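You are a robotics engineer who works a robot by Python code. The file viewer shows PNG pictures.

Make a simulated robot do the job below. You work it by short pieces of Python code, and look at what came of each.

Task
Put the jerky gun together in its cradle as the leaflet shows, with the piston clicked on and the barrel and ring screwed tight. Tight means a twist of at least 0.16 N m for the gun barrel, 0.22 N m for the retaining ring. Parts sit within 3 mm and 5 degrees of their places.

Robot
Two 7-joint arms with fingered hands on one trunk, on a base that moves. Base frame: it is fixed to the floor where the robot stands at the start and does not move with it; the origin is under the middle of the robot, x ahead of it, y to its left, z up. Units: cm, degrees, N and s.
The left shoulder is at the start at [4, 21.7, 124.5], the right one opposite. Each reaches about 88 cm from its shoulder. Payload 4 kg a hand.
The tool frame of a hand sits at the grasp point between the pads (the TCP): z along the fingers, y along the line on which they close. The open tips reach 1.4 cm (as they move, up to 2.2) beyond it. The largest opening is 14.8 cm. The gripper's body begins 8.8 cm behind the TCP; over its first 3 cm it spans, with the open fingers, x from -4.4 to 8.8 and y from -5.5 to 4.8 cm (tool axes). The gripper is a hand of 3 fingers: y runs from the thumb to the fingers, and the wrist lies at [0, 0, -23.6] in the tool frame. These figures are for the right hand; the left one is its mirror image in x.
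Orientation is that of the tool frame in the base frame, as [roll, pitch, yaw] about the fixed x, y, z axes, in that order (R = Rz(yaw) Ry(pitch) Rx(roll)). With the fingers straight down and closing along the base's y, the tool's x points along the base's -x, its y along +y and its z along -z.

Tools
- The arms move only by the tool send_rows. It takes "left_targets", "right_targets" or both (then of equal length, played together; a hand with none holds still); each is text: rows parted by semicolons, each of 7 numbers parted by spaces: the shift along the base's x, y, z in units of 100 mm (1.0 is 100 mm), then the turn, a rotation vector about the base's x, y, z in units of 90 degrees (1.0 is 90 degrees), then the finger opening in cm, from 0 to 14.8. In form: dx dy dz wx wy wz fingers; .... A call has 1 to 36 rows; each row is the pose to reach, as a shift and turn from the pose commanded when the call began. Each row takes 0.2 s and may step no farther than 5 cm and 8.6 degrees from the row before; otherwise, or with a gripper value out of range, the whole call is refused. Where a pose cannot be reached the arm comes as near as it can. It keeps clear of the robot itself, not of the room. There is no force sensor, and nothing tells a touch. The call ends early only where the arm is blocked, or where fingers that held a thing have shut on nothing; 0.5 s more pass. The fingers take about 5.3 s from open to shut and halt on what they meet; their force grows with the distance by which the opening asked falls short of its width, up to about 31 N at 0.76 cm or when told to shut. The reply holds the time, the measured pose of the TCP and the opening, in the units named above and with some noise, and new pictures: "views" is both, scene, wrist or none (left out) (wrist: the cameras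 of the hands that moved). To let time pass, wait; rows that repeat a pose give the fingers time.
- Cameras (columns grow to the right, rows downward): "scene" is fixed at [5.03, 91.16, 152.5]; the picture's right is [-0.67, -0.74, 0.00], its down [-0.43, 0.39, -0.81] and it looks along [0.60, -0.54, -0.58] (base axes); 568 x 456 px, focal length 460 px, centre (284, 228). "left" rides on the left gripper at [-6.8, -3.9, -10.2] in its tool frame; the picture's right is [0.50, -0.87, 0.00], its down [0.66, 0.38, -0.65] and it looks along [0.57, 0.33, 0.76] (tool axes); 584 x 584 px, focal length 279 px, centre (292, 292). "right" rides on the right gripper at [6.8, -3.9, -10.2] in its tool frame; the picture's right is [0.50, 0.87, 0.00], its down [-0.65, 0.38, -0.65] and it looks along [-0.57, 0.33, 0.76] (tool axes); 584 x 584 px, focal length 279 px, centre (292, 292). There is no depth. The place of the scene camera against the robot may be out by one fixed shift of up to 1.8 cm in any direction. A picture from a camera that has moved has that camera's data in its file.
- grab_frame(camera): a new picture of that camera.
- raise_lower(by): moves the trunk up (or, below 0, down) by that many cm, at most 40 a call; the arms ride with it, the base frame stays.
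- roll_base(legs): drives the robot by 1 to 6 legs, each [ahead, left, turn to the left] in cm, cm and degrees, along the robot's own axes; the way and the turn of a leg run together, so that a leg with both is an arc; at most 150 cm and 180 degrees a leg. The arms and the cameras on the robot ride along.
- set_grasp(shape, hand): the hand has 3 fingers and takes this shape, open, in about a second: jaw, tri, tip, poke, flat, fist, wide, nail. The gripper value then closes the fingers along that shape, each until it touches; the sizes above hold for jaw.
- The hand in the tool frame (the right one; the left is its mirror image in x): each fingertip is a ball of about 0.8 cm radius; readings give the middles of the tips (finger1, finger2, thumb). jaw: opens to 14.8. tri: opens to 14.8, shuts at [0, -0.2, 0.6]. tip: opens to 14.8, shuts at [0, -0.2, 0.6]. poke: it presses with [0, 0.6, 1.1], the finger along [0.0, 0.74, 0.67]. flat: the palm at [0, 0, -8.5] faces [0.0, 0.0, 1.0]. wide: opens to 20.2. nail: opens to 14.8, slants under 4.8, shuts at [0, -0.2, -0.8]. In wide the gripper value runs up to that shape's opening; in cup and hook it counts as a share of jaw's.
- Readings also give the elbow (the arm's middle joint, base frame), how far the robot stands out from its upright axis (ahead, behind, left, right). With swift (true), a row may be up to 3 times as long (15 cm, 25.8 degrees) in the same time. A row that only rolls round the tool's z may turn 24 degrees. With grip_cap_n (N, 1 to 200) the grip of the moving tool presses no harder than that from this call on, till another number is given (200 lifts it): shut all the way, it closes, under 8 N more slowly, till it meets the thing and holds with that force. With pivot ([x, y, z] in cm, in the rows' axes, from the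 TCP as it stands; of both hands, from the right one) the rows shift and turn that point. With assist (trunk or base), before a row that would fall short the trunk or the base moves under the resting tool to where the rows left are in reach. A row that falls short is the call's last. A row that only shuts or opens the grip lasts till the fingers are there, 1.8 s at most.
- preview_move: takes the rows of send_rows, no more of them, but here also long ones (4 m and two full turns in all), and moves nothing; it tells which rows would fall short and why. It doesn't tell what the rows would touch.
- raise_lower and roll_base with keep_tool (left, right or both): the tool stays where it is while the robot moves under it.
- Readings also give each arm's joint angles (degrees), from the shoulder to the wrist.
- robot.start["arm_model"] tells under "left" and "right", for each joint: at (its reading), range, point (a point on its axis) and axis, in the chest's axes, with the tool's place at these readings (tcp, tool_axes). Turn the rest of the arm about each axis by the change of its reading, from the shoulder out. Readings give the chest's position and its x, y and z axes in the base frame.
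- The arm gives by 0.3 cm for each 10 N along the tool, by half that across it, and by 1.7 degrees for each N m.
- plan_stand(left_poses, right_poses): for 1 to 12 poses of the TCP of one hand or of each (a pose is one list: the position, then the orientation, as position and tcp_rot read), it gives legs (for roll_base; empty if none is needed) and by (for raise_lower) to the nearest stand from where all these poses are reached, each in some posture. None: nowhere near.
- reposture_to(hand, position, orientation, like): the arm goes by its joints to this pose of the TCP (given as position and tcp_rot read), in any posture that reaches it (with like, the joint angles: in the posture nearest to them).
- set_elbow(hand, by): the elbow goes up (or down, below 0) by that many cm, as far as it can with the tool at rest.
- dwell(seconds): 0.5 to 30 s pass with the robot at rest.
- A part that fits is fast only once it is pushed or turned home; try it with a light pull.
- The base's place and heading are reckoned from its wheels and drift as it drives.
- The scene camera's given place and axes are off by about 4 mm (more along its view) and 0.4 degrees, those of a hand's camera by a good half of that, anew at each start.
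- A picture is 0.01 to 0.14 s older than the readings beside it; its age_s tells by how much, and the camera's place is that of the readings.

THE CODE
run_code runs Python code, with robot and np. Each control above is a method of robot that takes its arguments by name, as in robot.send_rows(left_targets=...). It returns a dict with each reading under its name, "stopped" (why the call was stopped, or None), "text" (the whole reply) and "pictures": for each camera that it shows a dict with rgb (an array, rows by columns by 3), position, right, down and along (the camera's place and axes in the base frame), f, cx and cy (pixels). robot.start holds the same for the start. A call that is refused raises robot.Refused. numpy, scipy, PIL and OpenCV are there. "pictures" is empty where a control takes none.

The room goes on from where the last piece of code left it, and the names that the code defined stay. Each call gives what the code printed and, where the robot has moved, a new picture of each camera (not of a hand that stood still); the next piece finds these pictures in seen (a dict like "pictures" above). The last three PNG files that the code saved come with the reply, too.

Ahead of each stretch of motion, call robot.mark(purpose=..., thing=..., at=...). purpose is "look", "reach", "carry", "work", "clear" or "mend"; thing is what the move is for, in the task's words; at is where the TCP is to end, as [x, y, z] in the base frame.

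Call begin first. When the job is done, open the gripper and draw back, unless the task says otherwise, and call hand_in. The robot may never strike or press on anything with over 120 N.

Request:
begin()

```text
The code runs in /workdir/runs/start0.
clock: 0.0
left_position: [34.78, 35.99, 115.89]
left_tcp_rot: [180.0, -0.1, 179.9]
left_width: 14.79
left_shape: jaw
left_fingertips: [[-7.1, 4.05, 0.58], [7.12, 4.18, 0.6], [0.03, -8.16, 0.66]]
left_joint angles: [-12.1, 125.8, 18.7, 122.8, -84.3, 88.9, -77.9]
left_elbow: [11.2, 50.68, 145.59]
right_position: [38.36, 1.24, 118.08]
right_tcp_rot: [-180.0, -0.1, -180.0]
right_width: 14.79
right_shape: jaw
right_fingertips: [[7.1, 4.03, 0.58], [-7.06, 4.15, 0.62], [-0.02, -8.16, 0.63]]
right_joint angles: [103.3, 10.8, -72.6, 105.5, -120.5, 132.8, 140.3]
right_elbow: [39.21, -25.96, 133.79]
trunk travel left (down, up): [-41.5, 9.1]
robot x, y, heading: [0.02, 0.24, -0.0]
stands out: [46.8, 27.6, 59.1, 31.7]
chest position: [0.34, 0.23, 124.33]
chest axes: [[1.0, 0.0, -0.0037], [0.0, 1.0, -0.0016], [0.0037, 0.0016, 1.0]]
at 0 s; pictures: scene, right, left
```

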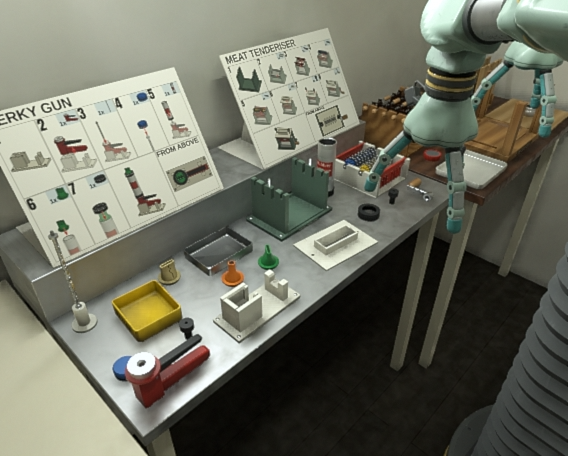

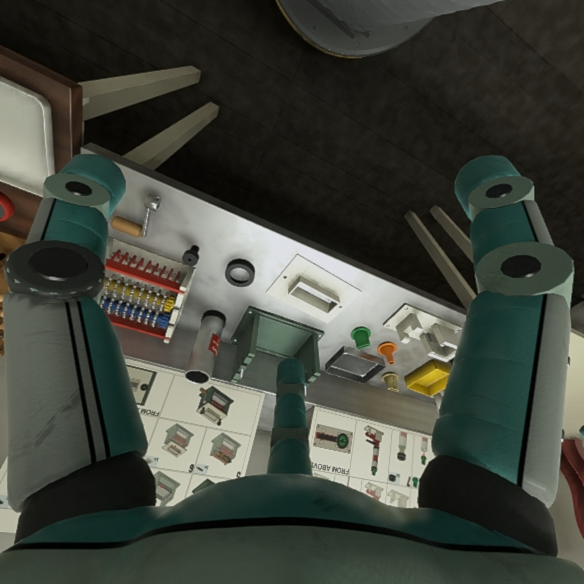

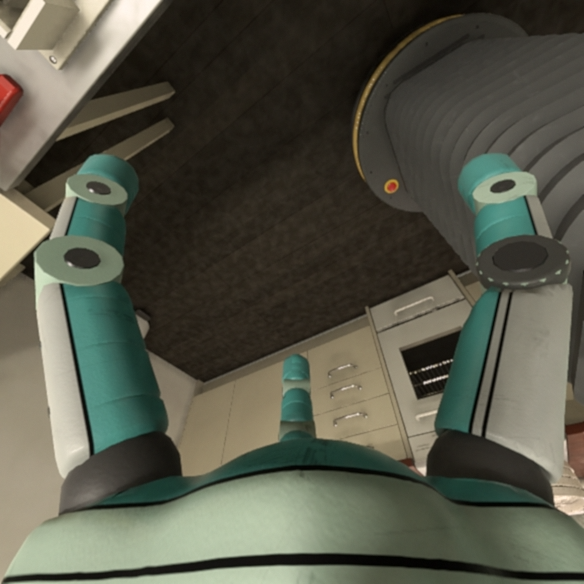

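```python
from PIL import Image
import os
print(robot.start.keys())
print(robot.start['text'])
print(robot.start['arm_model'])
P=robot.start['pictures']
for k,v in P.items():
    print(k,{a:b for a,b in v.items() if a!='rgb'}, v['rgb'].shape)
def crop(p,box,s,name):
    rgb=p['rgb'] if isinstance(p,dict) else p
    im=Image.fromarray(np.asarray(rgb).astype(np.uint8)).crop(box)
    im=im.resize((int(im.width*s),int(im.height*s)),Image.LANCZOS); im.save(name)
crop(P['scene'],(0,55,240,275),5,'a.png')
crop(P['scene'],(40,200,330,430),4,'b.png')
crop(P['right'],(280,380,460,520),6,'c.png')
```

```text
dict_keys(['stopped', 'text', 'clock', 'left_position', 'left_tcp_rot', 'left_width', 'left_shape', 'left_fingertips', 'left_joint angles', 'left_elbow', 'right_position', 'right_tcp_rot', 'right_width', 'right_shape', 'right_fingertips', 'right_joint angles', 'right_elbow', 'trunk travel left (down, up)', 'robot x, y, heading', 'stands out', 'chest position', 'chest axes', 'pictures', 'arm_model'])
clock: 0.0
left_position: [34.78, 35.99, 115.89]
left_tcp_rot: [180.0, -0.1, 179.9]
left_width: 14.79
left_shape: jaw
left_fingertips: [[-7.1, 4.05, 0.58], [7.12, 4.18, 0.6], [0.03, -8.16, 0.66]]
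left_joint angles: [-12.1, 125.8, 18.7, 122.8, -84.3, 88.9, -77.9]
left_elbow: [11.2, 50.68, 145.59]
right_position: [38.36, 1.24, 118.08]
right_tcp_rot: [-180.0, -0.1, -180.0]
right_width: 14.79
right_shape: jaw
right_fingertips: [[7.1, 4.03, 0.58], [-7.06, 4.15, 0.62], [-0.02, -8.16, 0.63]]
right_joint angles: [103.3, 10.8, -72.6, 105.5, -120.5, 132.8, 140.3]
right_elbow: [39.21, -25.96, 133.79]
trunk travel left (down, up): [-41.5, 9.1]
robot x, y, heading: [0.02, 0.24, -0.0]
stands out: [46.8, 27.6, 59.1, 31.7]
chest position: [0.34, 0.23, 124.33]
chest axes: [[1.0, 0.0, -0.0037], [0.0, 1.0, -0.0016], [0.0037, 0.0016, 1.0]]
{'left': {'at': [-12.11, 125.8, 18.72, 122.82, -84.29, 88.89, -77.85], 'range': [[-66.0, 170.0], [-23.0, 147.0], [-147.0, 147.0], [2.0, 144.0], [-164.0, 164.0], [-164.0, 164.0], [-172.0, 172.0]], 'point': [[3.54, 14.44, 0.12], [3.54, 21.45, 0.13], [4.86, 30.33, 6.42], [10.89, 50.48, 21.26], [19.53, 46.91, 20.49], [33.86, 35.64, 15.55], [33.9, 35.65, 10.05]], 'axis': [[0.0, -1.0, -0.0016], [0.9785, 0.0003, -0.2061], [-0.1206, -0.8101, -0.5737], [0.1557, 0.5553, -0.8169], [-0.7585, 0.597, 0.2612], [0.1792, 0.8453, 0.5034], [-0.0064, -0.0024, 1.0]], 'slides': [False, False, False, False, False, False, False], 'tcp': [34.01, 35.69, -8.02], 'tool_axes': [[-1.0, 0.0003, -0.0064], [0.0003, 1.0, 0.0024], [0.0064, 0.0024, -1.0]]}, 'right': {'at': [103.31, 10.79, -72.61, 105.51, -120.5, 132.78, 140.33], 'range': [[-66.0, 170.0], [-23.0, 147.0], [-147.0, 147.0], [2.0, 144.0], [-164.0, 164.0], [-164.0, 164.0], [-172.0, 172.0]], 'point': [[3.54, -14.84, 0.07], [3.54, -21.86, 0.06], [14.0, -23.91, 2.57], [38.73, -25.9, 9.44], [40.2, -17.22, 12.69], [37.27, 0.78, 17.61], [37.3, 0.8, 12.11]], 'axis': [[0.0, -1.0, -0.0016], [0.2339, 0.0016, -0.9723], [0.9551, -0.1877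, 0.2294], [-0.2776, -0.2951, 0.9143], [-0.1553, 0.9529, 0.2604], [-0.663, 0.5543, -0.5031], [0.0064, 0.0024, -1.0]], 'slides': [False, False, False, False, False, False, False], 'tcp': [37.42, 0.84, -5.96], 'tool_axes': [[-1.0, 0.0005, -0.0064], [0.0005, 1.0, 0.0024], [0.0064, 0.0024, -1.0]]}}
scene {'position': array([  5.03,  91.16, 152.5 ]), 'right': array([-0.6692, -0.7431,  0.    ]), 'down': array([-0.4346,  0.3914, -0.8111]), 'along': array([ 0.6027, -0.5428, -0.5849]), 'f': 460.0, 'cx': 284.0, 'cy': 228.0, 'age_s': 0.109} (456, 568, 3)
right {'position': array([ 31.48,  -2.56, 128.15]), 'right': array([-4.988e-01,  8.667e-01, -3.000e-04]), 'down': array([0.6559, 0.3778, 0.6535]), 'along': array([ 0.5664,  0.3258, -0.757 ]), 'f': 279.1, 'cx': 292.0, 'cy': 292.0, 'age_s': 0.049} (584, 584, 3)
left {'position': array([ 41.65,  32.2 , 125.98]), 'right': array([-0.5008, -0.8655,  0.0014]), 'down': array([-0.6549,  0.38  ,  0.6533]), 'along': array([-0.5659,  0.3263, -0.7571]), 'f': 279.1, 'cx': 292.0, 'cy': 292.0, 'age_s': 0.027} (584, 584, 3)
at 0 s; pictures: a.png, b.png, c.png
```

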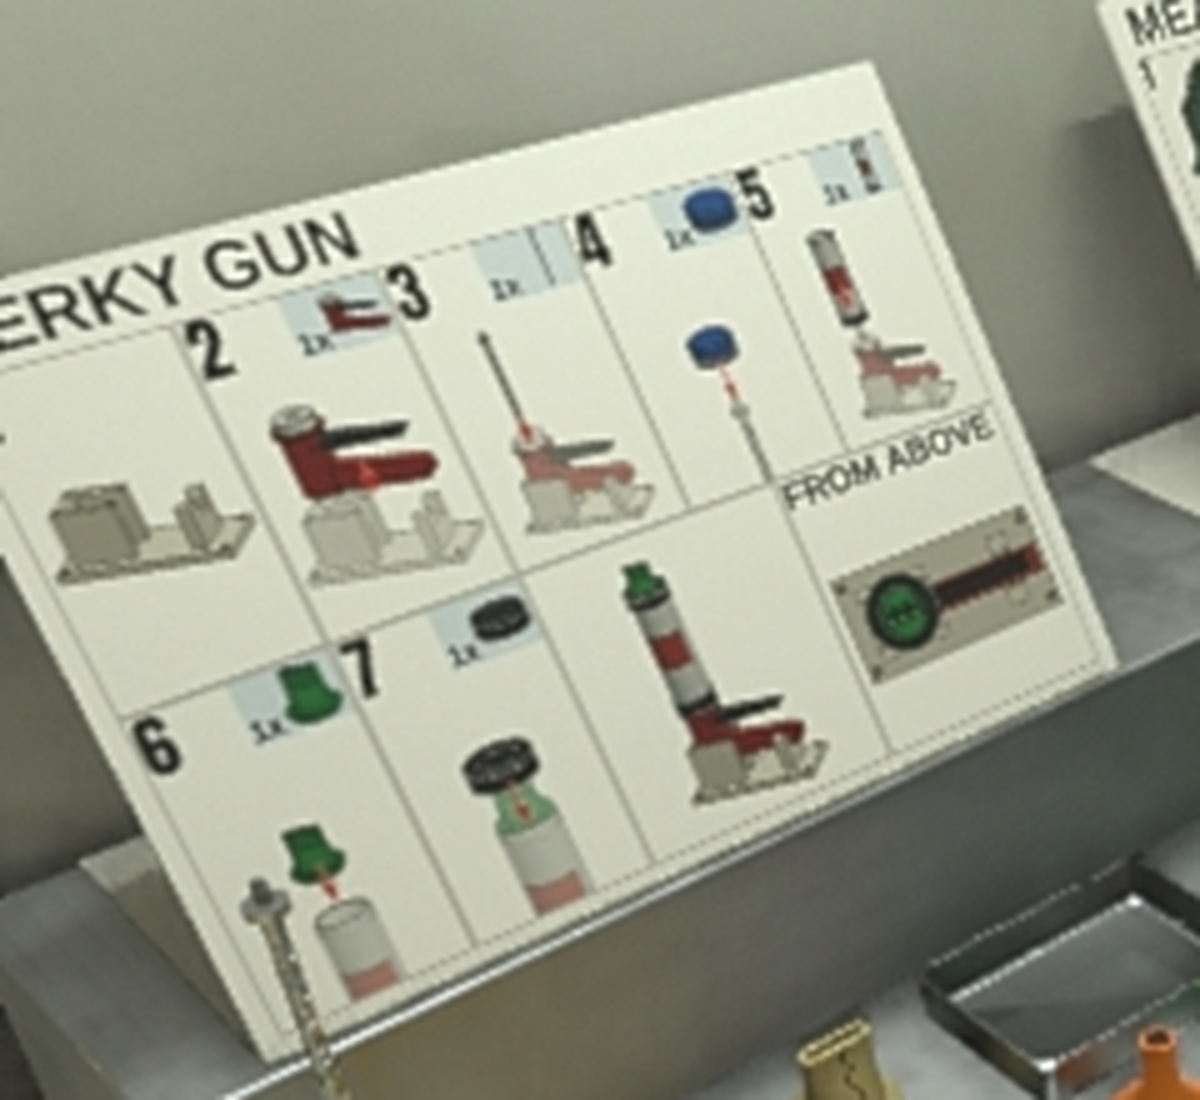

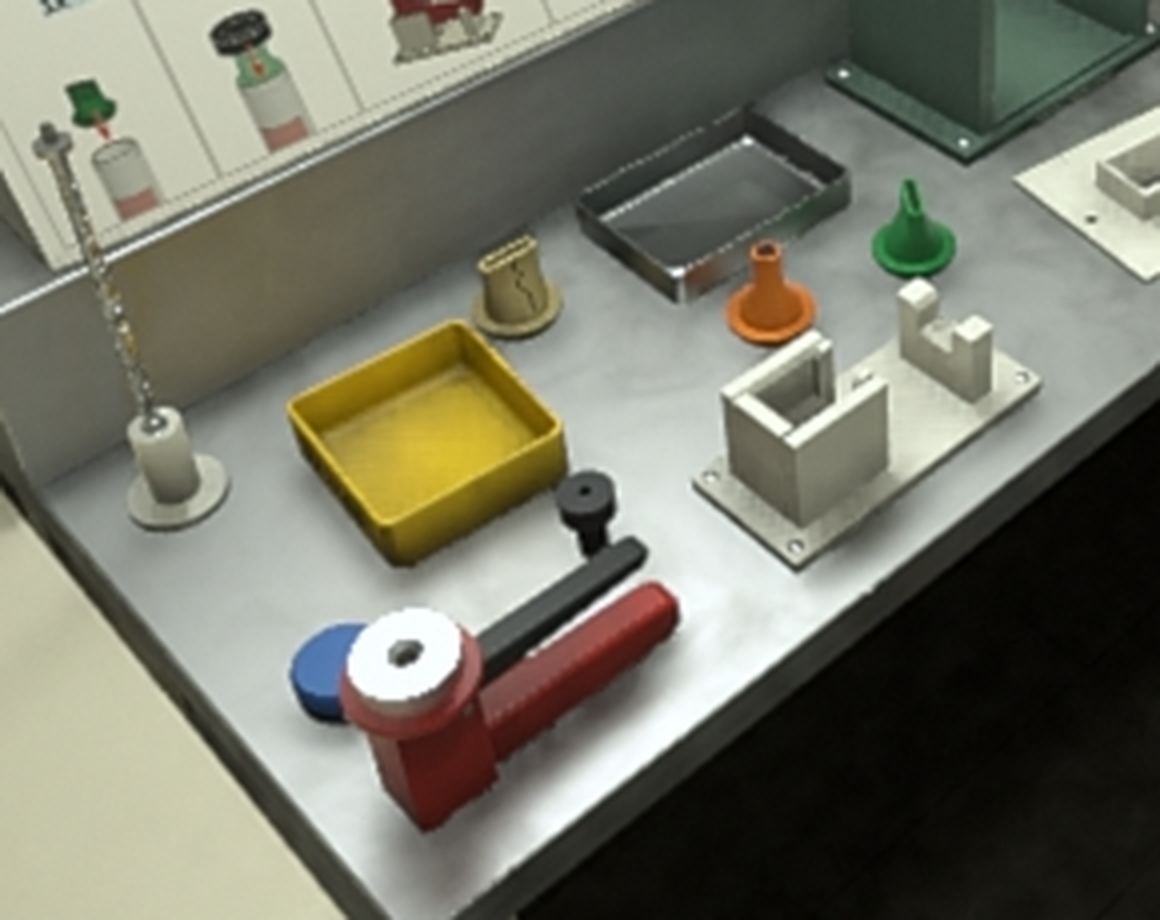

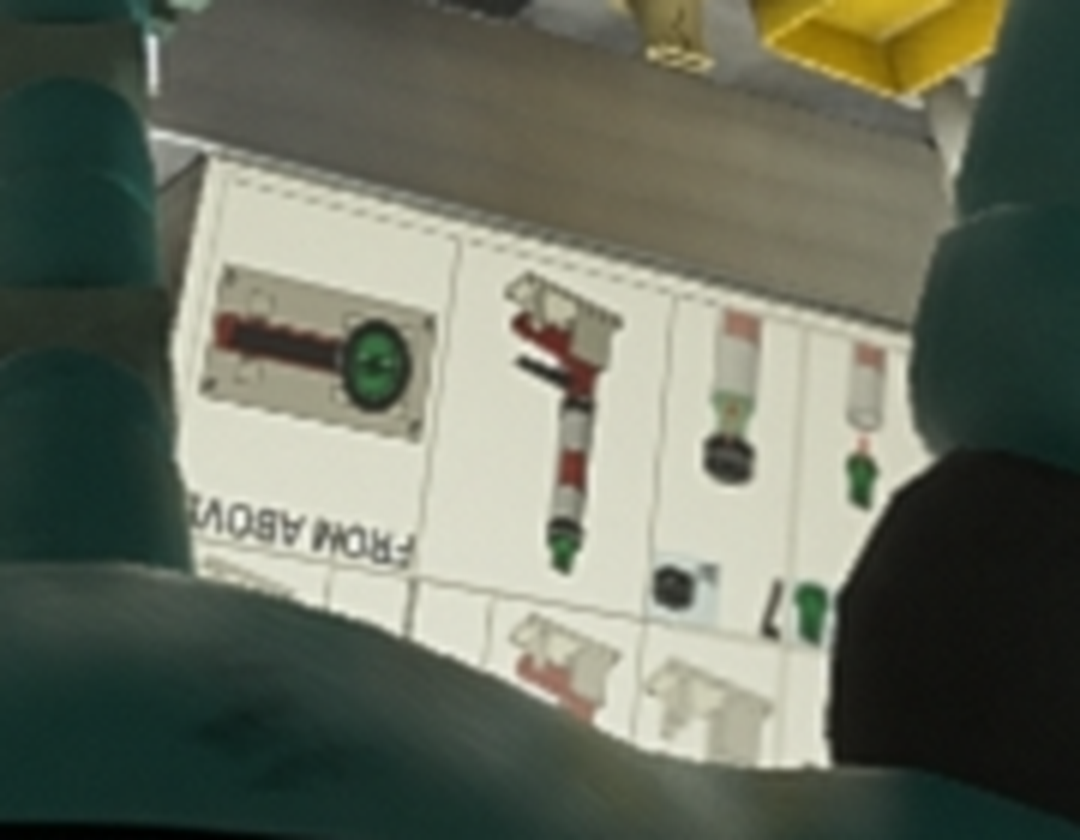

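```python
def avg(cam,n=8):
    fs=[robot.grab_frame(camera=cam) for i in range(n)]
    ps=[f['pictures'][cam] for f in fs]
    p=dict(ps[-1]); p['rgb']=np.mean([q['rgb'].astype(float) for q in ps],0)
    for k in ['position','right','down','along']:
        p[k]=np.mean([q[k] for q in ps],0)
    return p
r=robot.grab_frame(camera='scene'); print(r['text'])
S0=avg('scene',12); R0=avg('right',12); L0=avg('left',8)
print(robot.grab_frame(camera='scene')['text'])
crop(S0,(0,55,240,275),5,'a.png')
crop(S0,(280,120,450,270),7,'b.png')
crop(R0,(170,230,470,420),4,'c.png')
```

```text
taken
taken
at 0 s; pictures: a.png, b.png, c.png
```

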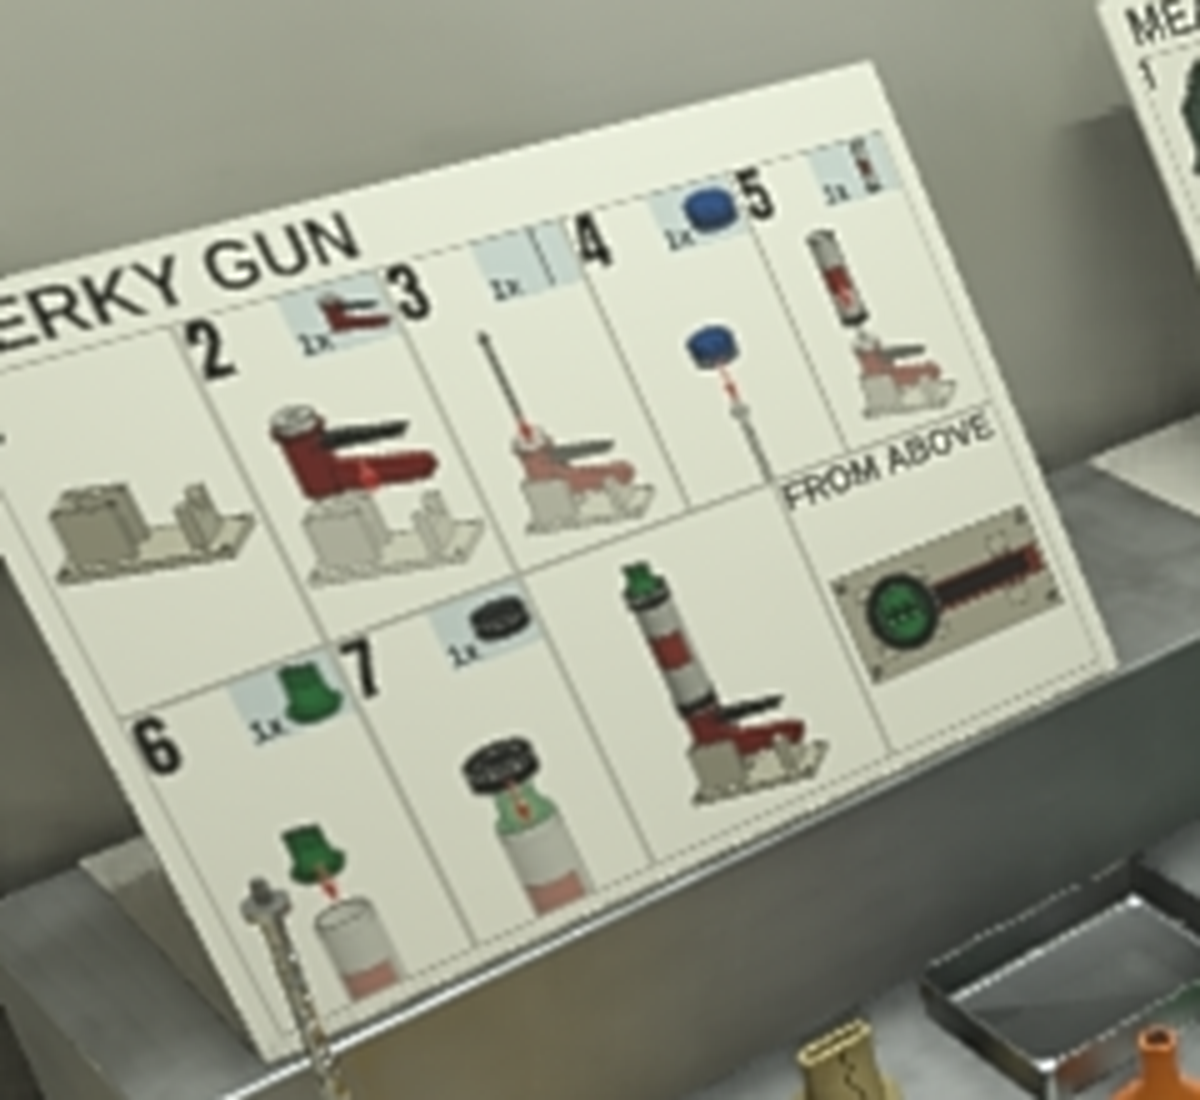

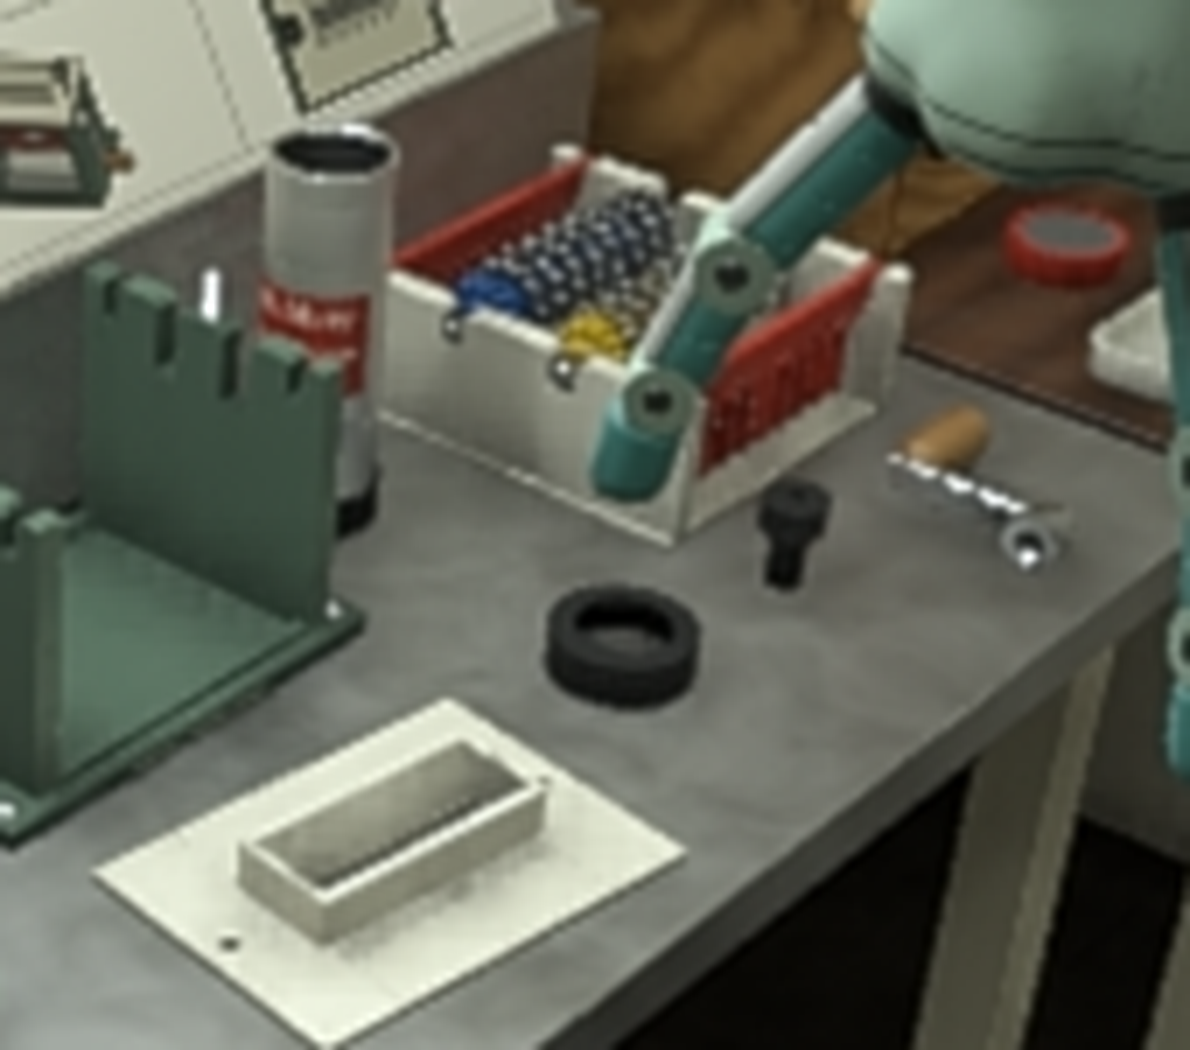

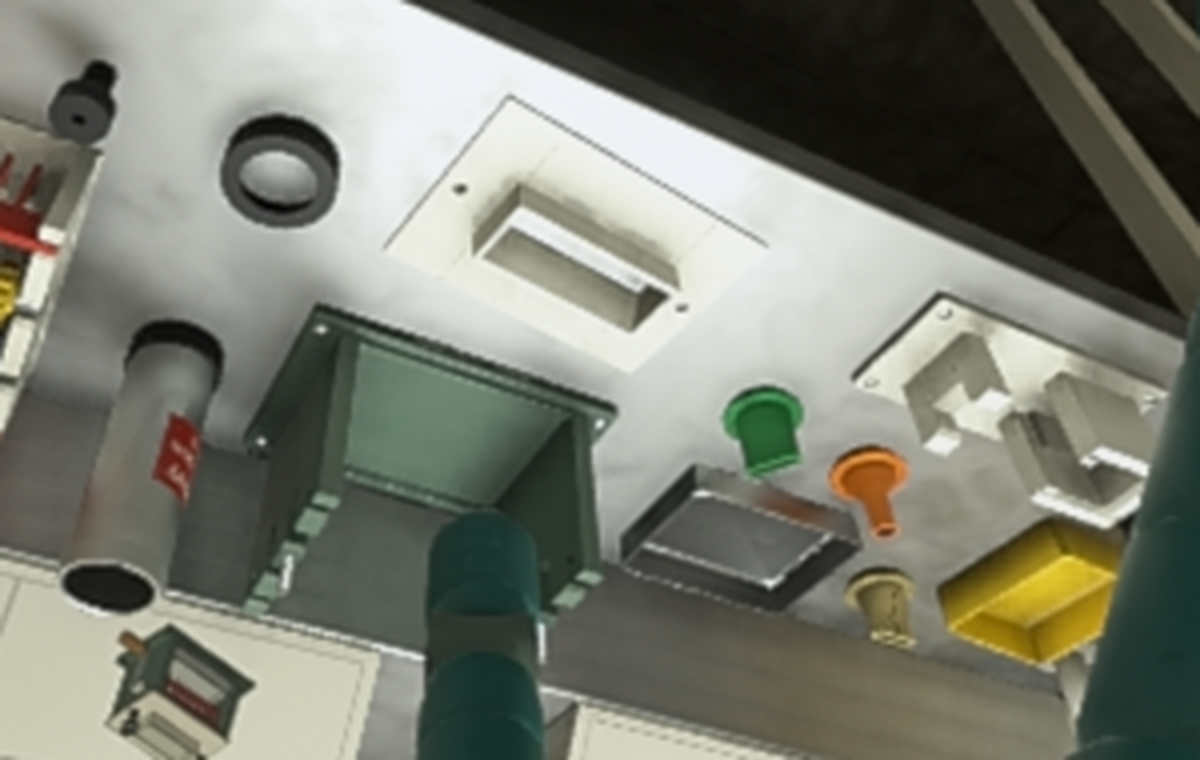

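```python
def ray(p,u,v):
    d=np.array(p['along'])+np.array(p['right'])*(u-p['cx'])/p['f']+np.array(p['down'])*(v-p['cy'])/p['f']
    return np.array(p['position'],float),d/np.linalg.norm(d)
def tri(*obs):
    A=np.zeros((3,3));b=np.zeros(3);rs=[]
    for p,u,v in obs:
        o,d=ray(p,u,v);M=np.eye(3)-np.outer(d,d);A+=M;b+=M@o;rs.append((o,M))
    x=np.linalg.solve(A,b)
    return x.round(2),[round(float(np.linalg.norm(M@(x-o))),2) for o,M in rs]
def onz(p,u,v,z):
    o,d=ray(p,u,v);return (o+d*(z-o[2])/d[2]).round(2)
def proj(p,X):
    X=np.asarray(X,float)-p['position'];z=X@p['along']
    return np.stack([p['cx']+p['f']*(X@p['right'])/z,p['cy']+p['f']*(X@p['down'])/z],-1)
sb=lambda u,v:(S0,280+u/7,120+v/7)
sa=lambda u,v:(S0,40+u/4,200+v/4)
rc=lambda u,v:(R0,170+u/4,230+v/4)
for n,a,b in [('lid1',sb(686,853),rc(510,96)),('lid2',sb(450,698),rc(385,247)),('lid3',sb(92,876),rc(630,375)),
 ('crad corner',sa(1041,380),rc(940,293)),('screw',sa(1021,377),rc(945,313)),('screw2',sa(795,546),rc(1155,398)),
 ('ring top',sb(623,622),rc(279,179)),('barrel top',sb(332,152),rc(108,586)),('orange top',sa(766,248),rc(885,532)),('green top',sa(910,192),rc(773,468)),('tan top',sa(508,254),rc(892,639)),('knob',sb(795,498),rc(79,119)),('gscrew',sb(334,610),rc(321,329))]:
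    print(n,*tri(a,b))
crop(L0,(0,0,180,200),5,'a.png')
crop(S0,(100,300,230,420),9,'b.png')
crop(S0,(205,235,310,350),10,'c.png')
```

```text
lid1 [56.68 13.1  82.79] [0.13, 0.13]
lid2 [68.53 12.23 82.77] [0.31, 0.31]
lid3 [70.12 29.46 82.56] [0.06, 0.06]
crad corner [55.93 40.47 82.82] [0.18, 0.18]
screw [56.6  41.38 83.24] [0.1, 0.1]
screw2 [55.47 57.5  83.24] [0.06, 0.06]
ring top [66.05  5.22 84.27] [0.39, 0.39]
barrel top [82.53  5.31 98.05] [0.37, 0.37]
orange top [70.06 47.94 87.42] [0.19, 0.19]
green top [69.1  38.43 86.85] [0.19, 0.19]
tan top [80.09 58.28 86.6 ] [0.12, 0.12]
knob [65.63 -4.33 86.28] [0.22, 0.22]
gscrew [75.3  11.62 83.29] [0.2, 0.2]
at 0 s; pictures: a.png, b.png, c.png
```

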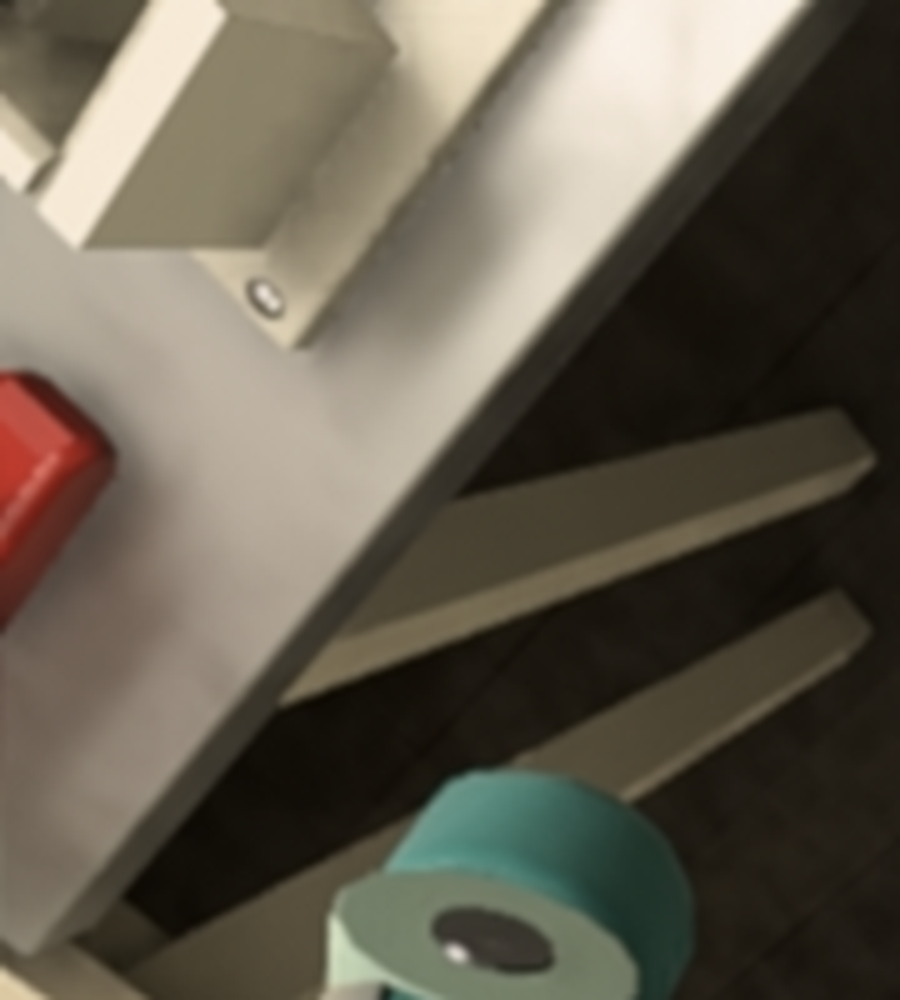

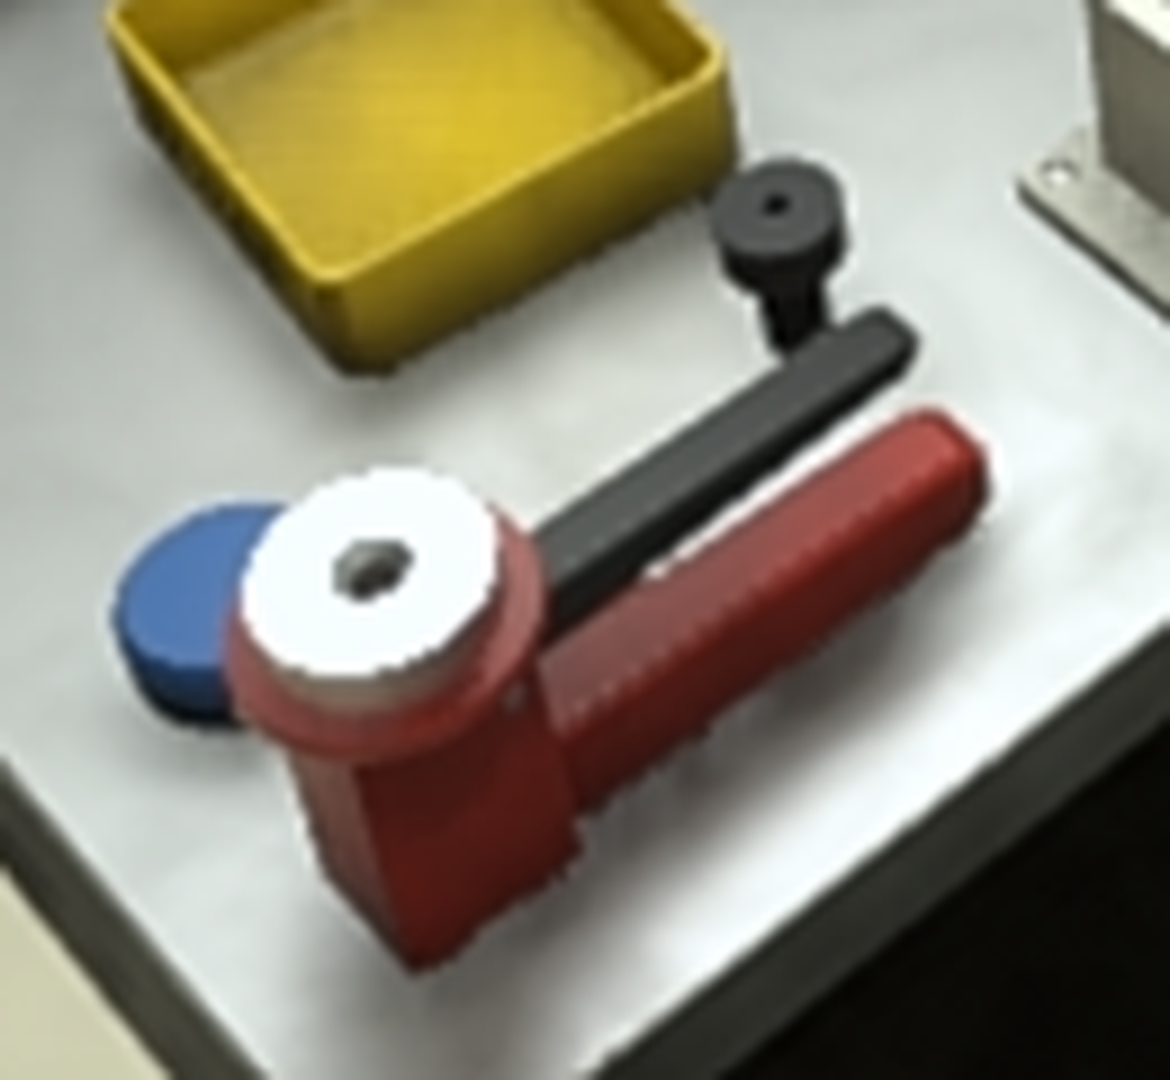

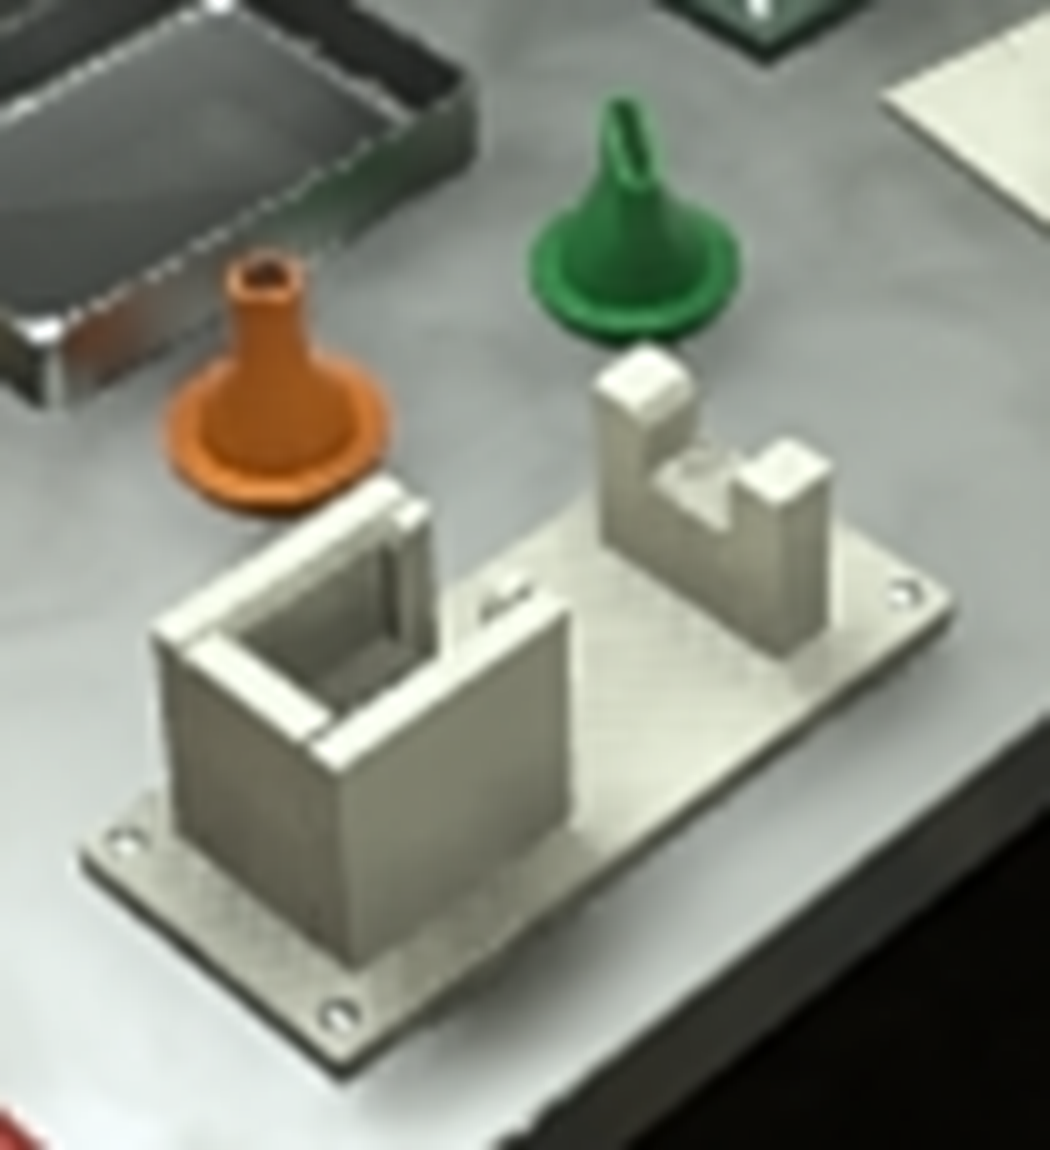

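```python
g=lambda u,v:(S0,100+u/9,300+v/9)
c=lambda u,v:(S0,205+u/10,235+v/10)
print('screw 3 cams',tri(c(340,1016),rc(1155,398),(L0,265/5,297/5)), tri(rc(1155,398),(L0,265/5,297/5)))
print('wall corner top',tri(c(338,770),(L0,80/5,248/5)),'bottom',tri(c(356,968),(L0,262/5,248/5)))
ZT=82.5
print('body bottom corners',onz(*g(418,975),ZT),onz(*g(585,855),ZT),onz(*g(322,878),ZT))
for z in [89,90,91,92]: print(z,'spigot',onz(*g(372,570),z),onz(*g(242,590),z),onz(*g(502,550),z))
print('piston',onz(*g(235,585),ZT+2))
print('rod stand',onz(*sa(178,490),ZT+.3))
for z in [98,100,102]: print('rod top',onz(*sa(48,130),z))
print('handle end',tri(g(985,455),(L0,22/5,372/5)),tri(g(985,455),(L0,105/5,452/5)))
print('cradle screws',[onz(*c(*q),83.2) for q in [(340,1016),(126,841),(903,593)]])
print('cradle top',[onz(*c(*q),88.3) for q in [(338,770),(152,630),(385,477),(570,610)]])
print('table edge',onz(S0,143,443,ZT),onz(S0,448,197,ZT),'back',onz(S0,50,322,ZT),onz(S0,247,215,ZT))
print('knob',onz(*g(778,205),86.3))
from scipy.spatial.transform import Rotation as Rot
AM=robot.start['arm_model']
def fk(hand,q,full=False):
    m=AM[hand];R=np.eye(3);t=np.zeros(3);pts=[]
    for i in range(7):
        p=np.array(m['point'][i]);a=np.array(m['axis'][i]);a=a/np.linalg.norm(a)
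        pts.append(R@p+t)
        Ri=Rot.from_rotvec(a*np.radians(q[i]-m['at'][i])).as_matrix()
        t=R@(p-Ri@p)+t;R=R@Ri
    tcp=R@np.array(m['tcp'])+t;Rt=R@np.array(m['tool_axes']).T
    return (tcp,Rt,np.array(pts)) if full else (tcp,Rt)
for h in ['left','right']:
    p=np.array(AM[h]['point']);print(h,np.linalg.norm(p[3]-p[1]),np.linalg.norm(p[5]-p[3]))
crop(S0,(35,220,115,340),9,'a.png')
crop(S0,(155,145,225,200),14,'b.png')
crop(R0,(305,415,365,460),16,'c.png')
```

```text
screw 3 cams (array([55.36, 57.28, 83.12]), [0.24, 0.19, 0.39]) (array([54.87, 56.33, 84.08]), [0.08, 0.08])
wall corner top (array([56.01, 56.42, 88.59]), [0.31, 0.31]) bottom (array([56.01, 56.35, 83.02]), [0.34, 0.34])
body bottom corners [54.06 78.2  82.5 ] [54.23 74.57 82.5 ] [57.15 78.56 82.5 ]
89 spigot [57.65 75.96 89.  ] [58.85 77.96 89.  ] [56.43 73.93 89.  ]
90 spigot [56.82 76.2  90.  ] [58.   78.17 90.  ] [55.62 74.2  90.  ]
91 spigot [55.99 76.43 91.  ] [57.15 78.38 91.  ] [54.81 74.47 91.  ]
92 spigot [55.16 76.67 92.  ] [56.31 78.59 92.  ] [54.   74.74 92.  ]
piston [62.87 77.08 84.5 ]
rod stand [79.56 78.17 82.8 ]
rod top [91.07 76.07 98.  ]
rod top [ 87.92  76.62 100.  ]
rod top [ 84.76  77.17 102.  ]
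handle end (array([57.13, 63.48, 82.76]), [0.22, 0.22]) (array([55.87, 63.58, 83.21]), [0.56, 0.56])
cradle screws [array([55.51, 57.45, 83.2 ]), array([62.03, 57.88, 83.2 ]), array([56.74, 41.33, 83.2 ])]
cradle top [array([56.63, 56.27, 88.3 ]), array([62.07, 56.7 , 88.3 ]), array([62.5 , 50.56, 88.3 ]), array([56.99, 50.22, 88.3 ])]
table edge [48.94 81.57 82.5 ] [ 56.97 -18.96  82.5 ] back [84.7  83.25 82.5 ] [88.34 29.62 82.5 ]
knob [62.7  64.35 86.3 ]
left 36.65024283684898 27.936545956864457
right 36.642080999855885 27.941061182424693
at 0 s; pictures: a.png, b.png, c.png
```

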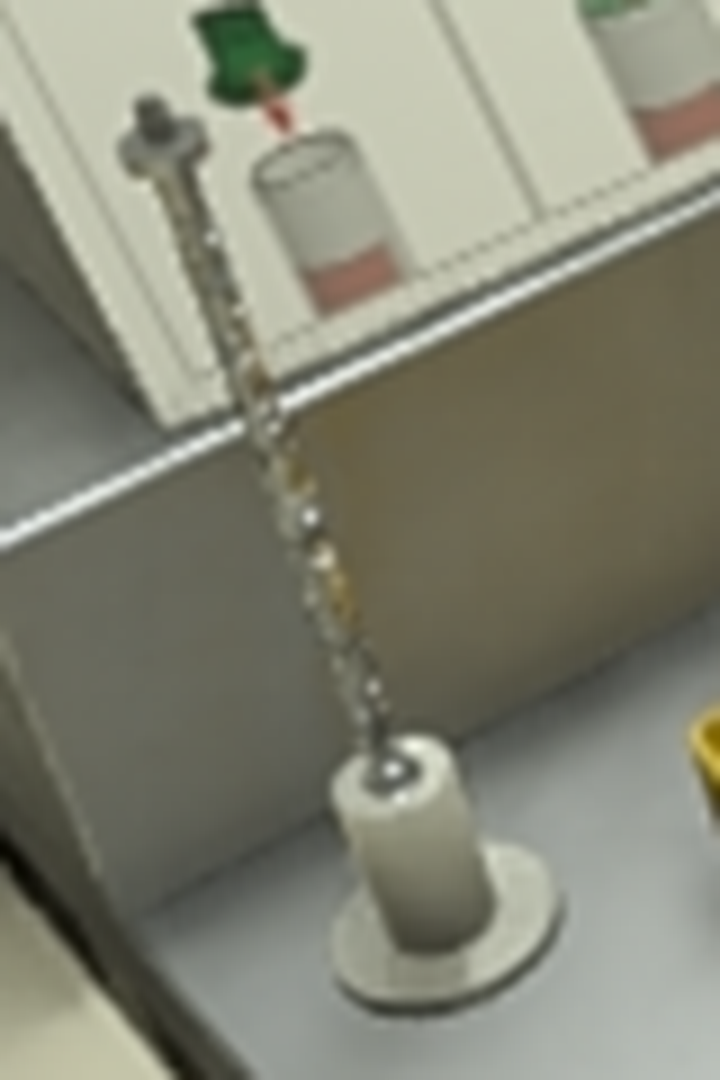

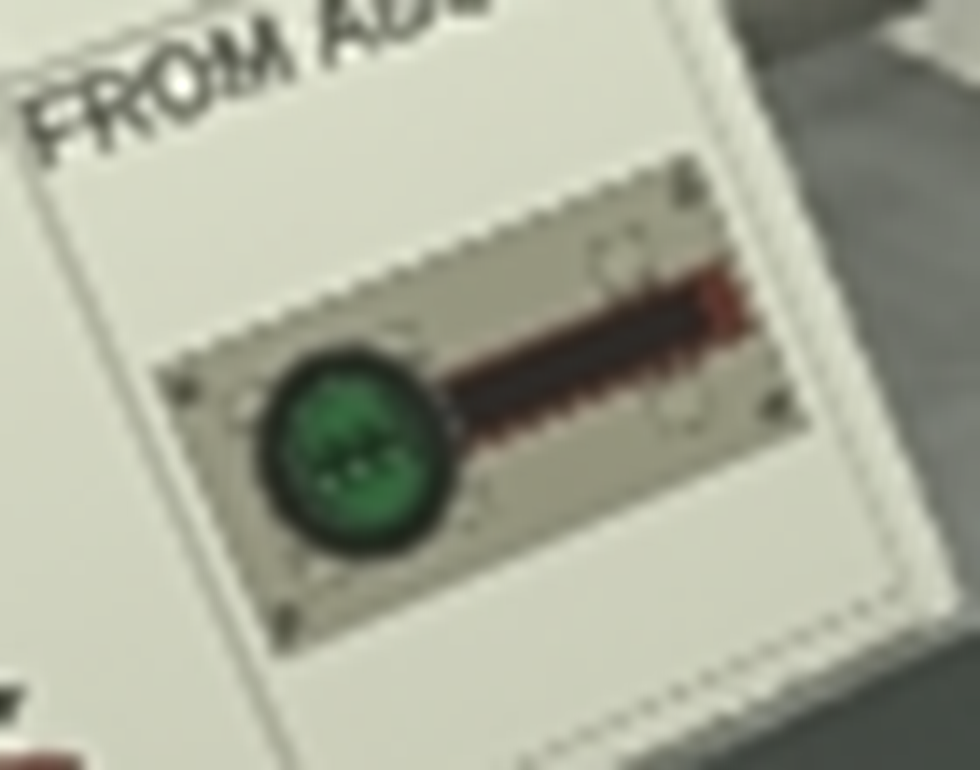

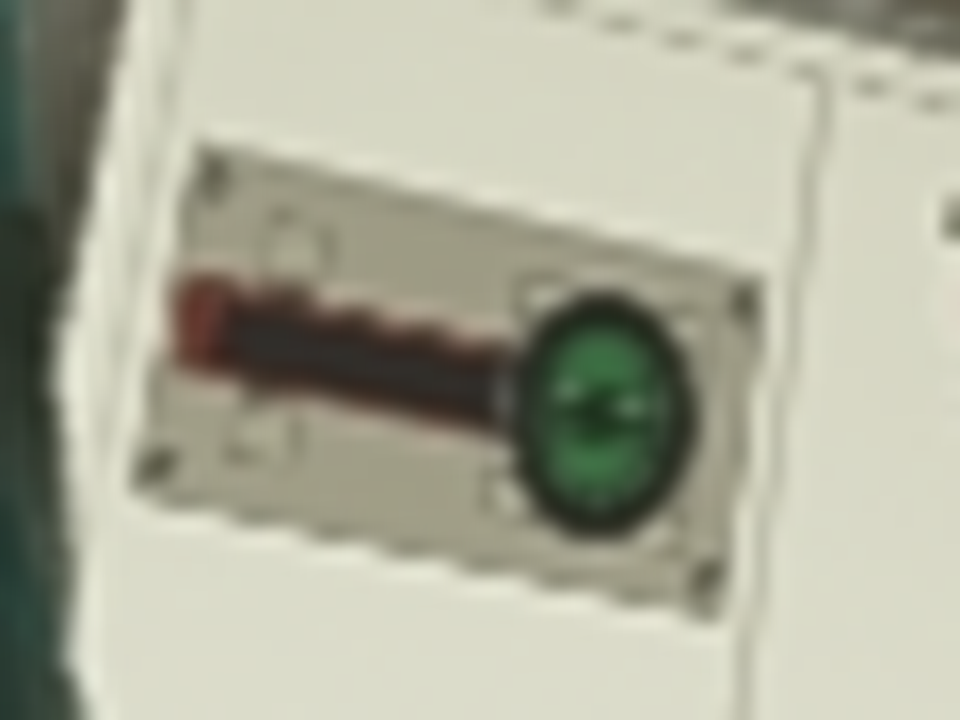

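```python
D=[180,0,180]
r=robot.plan_stand(left_poses=[[55.8,76.5,89]+D,[59.5,53.4,91]+D,[79.6,78.2,101]+D,[79.6,78.2,115]+D,[62.9,77,84]+D],right_poses=[[82.5,5.3,95]+D,[82.5,5.3,115]+D,[59.5,53.4,125]+D,[59.5,53.4,103]+D,[66,5.2,84]+D])
print(r['text'])
```

```text
legs: [[30.0, 37.5, 0.0]]
by: 0.0
at 0 s; pictures: scene
```

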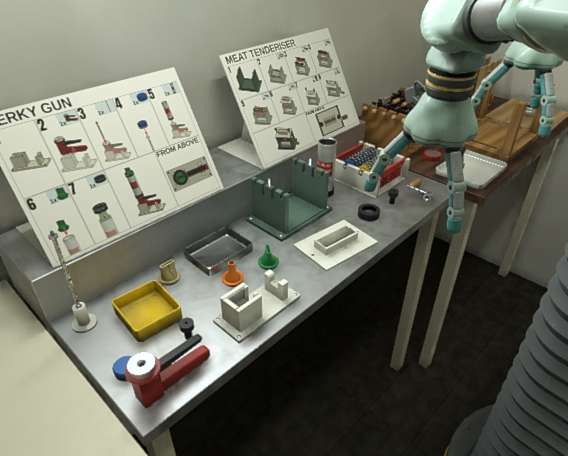

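```python
st=robot.start
def prev_shift(h,pts,stand):
    p0=np.array(st[h+'_position'])
    rows='; '.join('%.3f %.3f %.3f 0 0 0 10'%tuple((np.array(p)-[stand[0],stand[1],0]-p0)/10) for p in pts)
    return robot.preview_move(**{h+'_targets':rows})['text']
for stand in [(20,37),(24,37)]:
    print(stand)
    print(prev_shift('left',[[55.8,76.5,89],[59.5,53.4,91],[79.6,78.2,101],[79.6,78.2,118],[59.5,53.4,118],[62.9,77,84]],stand))
    print(prev_shift('right',[[82.5,5.3,115],[82.5,5.3,95],[82.5,5.3,115],[59.5,53.4,126],[59.5,53.4,103],[66,5.2,84]],stand))
```

```text
(20, 37)
left hand would fall short: row 2, 3 (row 2: joint 1, 2 at its end (1 is at the shoulder); short by 5.5 cm and 0.0 degrees; another posture of the arm reaches the last pose; with assist the robot looks for a place from which the rows are in reach)
left fingertips at the last pose, as now bent (base frame): [[50.0, 44.1, 83.6], [35.8, 44.1, 83.6], [42.9, 31.8, 83.6]]
every row is in reach
right fingertips at the last pose, as now bent (base frame): [[38.7, -27.8, 83.5], [52.9, -27.8, 83.5], [45.8, -40.1, 83.5]]
(24, 37)
left hand would fall short: row 2 (row 2: joint 1, 2 at its end (1 is at the shoulder); short by 4.8 cm and 0.0 degrees; another posture of the arm reaches the last pose; with assist the robot looks for a place from which the rows are in reach)
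left fingertips at the last pose, as now bent (base frame): [[46.0, 44.1, 83.6], [31.8, 44.1, 83.6], [38.9, 31.8, 83.6]]
every row is in reach
right fingertips at the last pose, as now bent (base frame): [[34.7, -27.8, 83.5], [48.9, -27.8, 83.5], [41.8, -40.1, 83.5]]
at 0 s; pictures: scene
```

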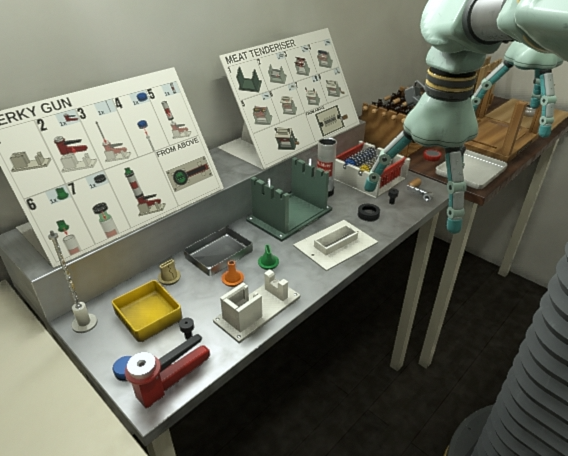

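```python
from scipy.optimize import least_squares
R_DOWN=np.diag([-1.,1.,-1.])
def Rz(a): return Rot.from_euler('z',a,degrees=True).as_matrix()
def ik(h,pos,yaw,q0,chest,w=0.003):
    rng=np.array(AM[h]['range']);Rt=Rz(yaw)@R_DOWN if np.isscalar(yaw) else yaw
    q0=np.clip(q0,rng[:,0]+.1,rng[:,1]-.1)
    def f(q):
        p,R=fk(h,q)
        return np.r_[p+chest-pos,Rot.from_matrix(R@Rt.T).as_rotvec()*30,w*(q-q0)]
    s=least_squares(f,q0,bounds=(rng[:,0],rng[:,1]))
    return s.x,np.linalg.norm(s.fun[:6])
chest=np.array([21.3,37.2,124.3])
rs=np.random.RandomState(0);rng=np.array(AM['left']['range'])
ql=np.array(st['left_joint angles'])
for i in range(40):
    q,e=ik('left',np.array([56,76.5,106.]),60,rs.uniform(rng[:,0],rng[:,1]),chest,0.001)
    if e<.1:
        el=fk('left',q,True)[2][3]+chest
        path=np.array([fk('left',ql+(q-ql)*t)[0]+chest for t in np.linspace(0,1,21)])
        print(q.round(0),el.round(0),path.min(0).round(0),path.max(0).round(0))
```

```text
[-20. 137.  -5. 124. -74.  52. -16.] [ 37.  84. 148.] [ 55.  73. 106.] [ 56.  77. 116.]
[ 133.   77. -130.  124. -114.  106.  -19.] [ 34.  94. 130.] [ 49.  73. 104.] [ 56.  82. 116.]
[  75.  -14.   62.  124.  -17. -164.  118.] [ 60.  52. 116.] [ 33.  65. 106.] [ 65. 110. 162.]
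[ -20.  134.   -3.  124.  132.  -56. -165.] [ 36.  85. 147.] [ 55.  56. 106.] [ 73.  77. 124.]
[ -25.  113.   20.  124.  129.  -87. -144.] [ 34.  92. 137.] [ 55.  55. 106.] [ 76.  77. 128.]
[104. -20.  95. 124. -70. -99.  78.] [ 59.  49. 133.] [ 16.  67. 105.] [ 64. 107. 165.]
[  89.  -19.   79.  124.  -53. -123.   88.] [ 60.  49. 125.] [ 23.  66. 105.] [ 64. 108. 163.]
[  46.   69.  -23.  124. -163.  164.  -58.] [ 37.  92. 116.] [ 51.  73. 106.] [ 56.  84. 116.]
[146.   7. 147. 124.  20.  31. -95.] [ 47.  65. 153.] [-1. 61. 98.] [ 57.  85. 154.]
[ -30.  109.   28.  124.  130.  -94. -140.] [ 34.  93. 135.] [ 55.  55. 106.] [ 77.  77. 129.]
[ 100.  -20.   91.  124.   47.  105. -167.] [ 60.  49. 131.] [ 17.  62. 105.] [ 56.  85. 141.]
[ 83. -18.  71. 124.  34. 137. 172.] [ 60.  50. 121.] [ 22.  63. 106.] [ 56.  85. 136.]
[-22. 147. -13. 124. -57.  39. -24.] [ 39.  79. 151.] [ 55.  73. 106.] [ 56.  76. 116.]
[ -36.  106.   37.  124.  131.  -99. -137.] [ 34.  93. 133.] [ 55.  55. 106.] [ 77.  77. 130.]
[ 105.  -20.   97.  124.   49.   97. -162.] [ 59.  49. 133.] [ 15.  62. 105.] [ 56.  86. 142.]
[  76.  -15.   63.  124.  -21. -159.  114.] [ 60.  52. 117.] [ 32.  65. 106.] [ 65. 109. 162.]
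[  83.  -18.   71.  124.  -42. -138.   96.] [ 60.  50. 121.] [ 27.  66. 106.] [ 65. 108. 163.]
[105. -20.  97. 124. -72. -97.  77.] [ 59.  49. 134.] [ 15.  67. 105.] [ 64. 107. 165.]
[124. -14. 119. 124. -92. -67.  73.] [ 55.  52. 144.] [  5.  68. 102.] [ 62. 104. 166.]
[  87.   79.  -76.  124. -127.  124.  -27.] [ 35.  94. 125.] [ 50.  73. 106.] [ 56.  82. 116.]
[  58.   75.  -41.  124. -141.  140.  -38.] [ 36.  93. 120.] [ 51.  73. 106.] [ 56.  82. 116.]
[  78.  -16.   66.  124.  -30. -150.  106.] [ 60.  51. 118.] [ 30.  66. 106.] [ 65. 109. 162.]
[ 83. -18.  71. 124.  34. 137. 172.] [ 60.  50. 121.] [ 22.  63. 106.] [ 56.  85. 136.]
at 0 s; pictures: none, as the robot has not moved
```

```python
LOG=[]
def show(r,hands=('left','right')):
    global last
    last=r
    print('t',r.get('clock'),'stopped',r.get('stopped'))
    for h in hands:
        if h+'_position' in r: print(h,r[h+'_position'],r[h+'_tcp_rot'],'w',r[h+'_width'],'q',r[h+'_joint angles'],'tips',r[h+'_fingertips'])
robot.mark(purpose='reach',thing='gun body',at=[55.8,73,116])
r=robot.roll_base(legs=[[21,37,0]])
print(r['text'])
V={}
def snap(tag,cams=('scene','left','right'),n=6):
    for cam in cams: V[tag+cam[0].upper()]=avg(cam,n)
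snap('1')
print({k:v for k,v in V['1S'].items() if k!='rgb'})
```

```text
clock: 3.1
left_position: [55.91, 73.38, 115.81]
left_tcp_rot: [-179.8, -0.2, 179.9]
left_width: 14.79
left_shape: jaw
left_fingertips: [[-7.1, 4.05, 0.58], [7.12, 4.18, 0.6], [0.03, -8.16, 0.66]]
left_joint angles: [-12.2, 125.7, 18.6, 122.7, -84.3, 88.9, -78.0]
left_elbow: [32.35, 87.94, 145.43]
right_position: [59.24, 38.59, 118.07]
right_tcp_rot: [-179.8, -0.3, 179.9]
right_width: 14.79
right_shape: jaw
right_fingertips: [[7.1, 4.03, 0.58], [-7.06, 4.15, 0.62], [-0.02, -8.16, 0.63]]
right_joint angles: [103.3, 10.7, -72.7, 105.4, -120.5, 132.8, 140.2]
right_elbow: [60.09, 11.37, 134.0]
trunk travel left (down, up): [-41.5, 9.1]
robot x, y, heading: [21.24, 37.23, -0.3]
stands out: [46.9, 27.6, 59.3, 31.5]
chest position: [21.55, 37.58, 124.41]
chest axes: [[1.0, -0.0024, -0.0044], [0.0023, 1.0, -0.0029], [0.0044, 0.0029, 1.0]]
{'position': array([  5.03,  91.16, 152.5 ]), 'right': array([-0.6692, -0.7431,  0.    ]), 'down': array([-0.4346,  0.3914, -0.8111]), 'along': array([ 0.6027, -0.5428, -0.5849]), 'f': 460.0, 'cx': 284.0, 'cy': 228.0, 'age_s': 0.084}
at 3 s; pictures: scene, right, left
```

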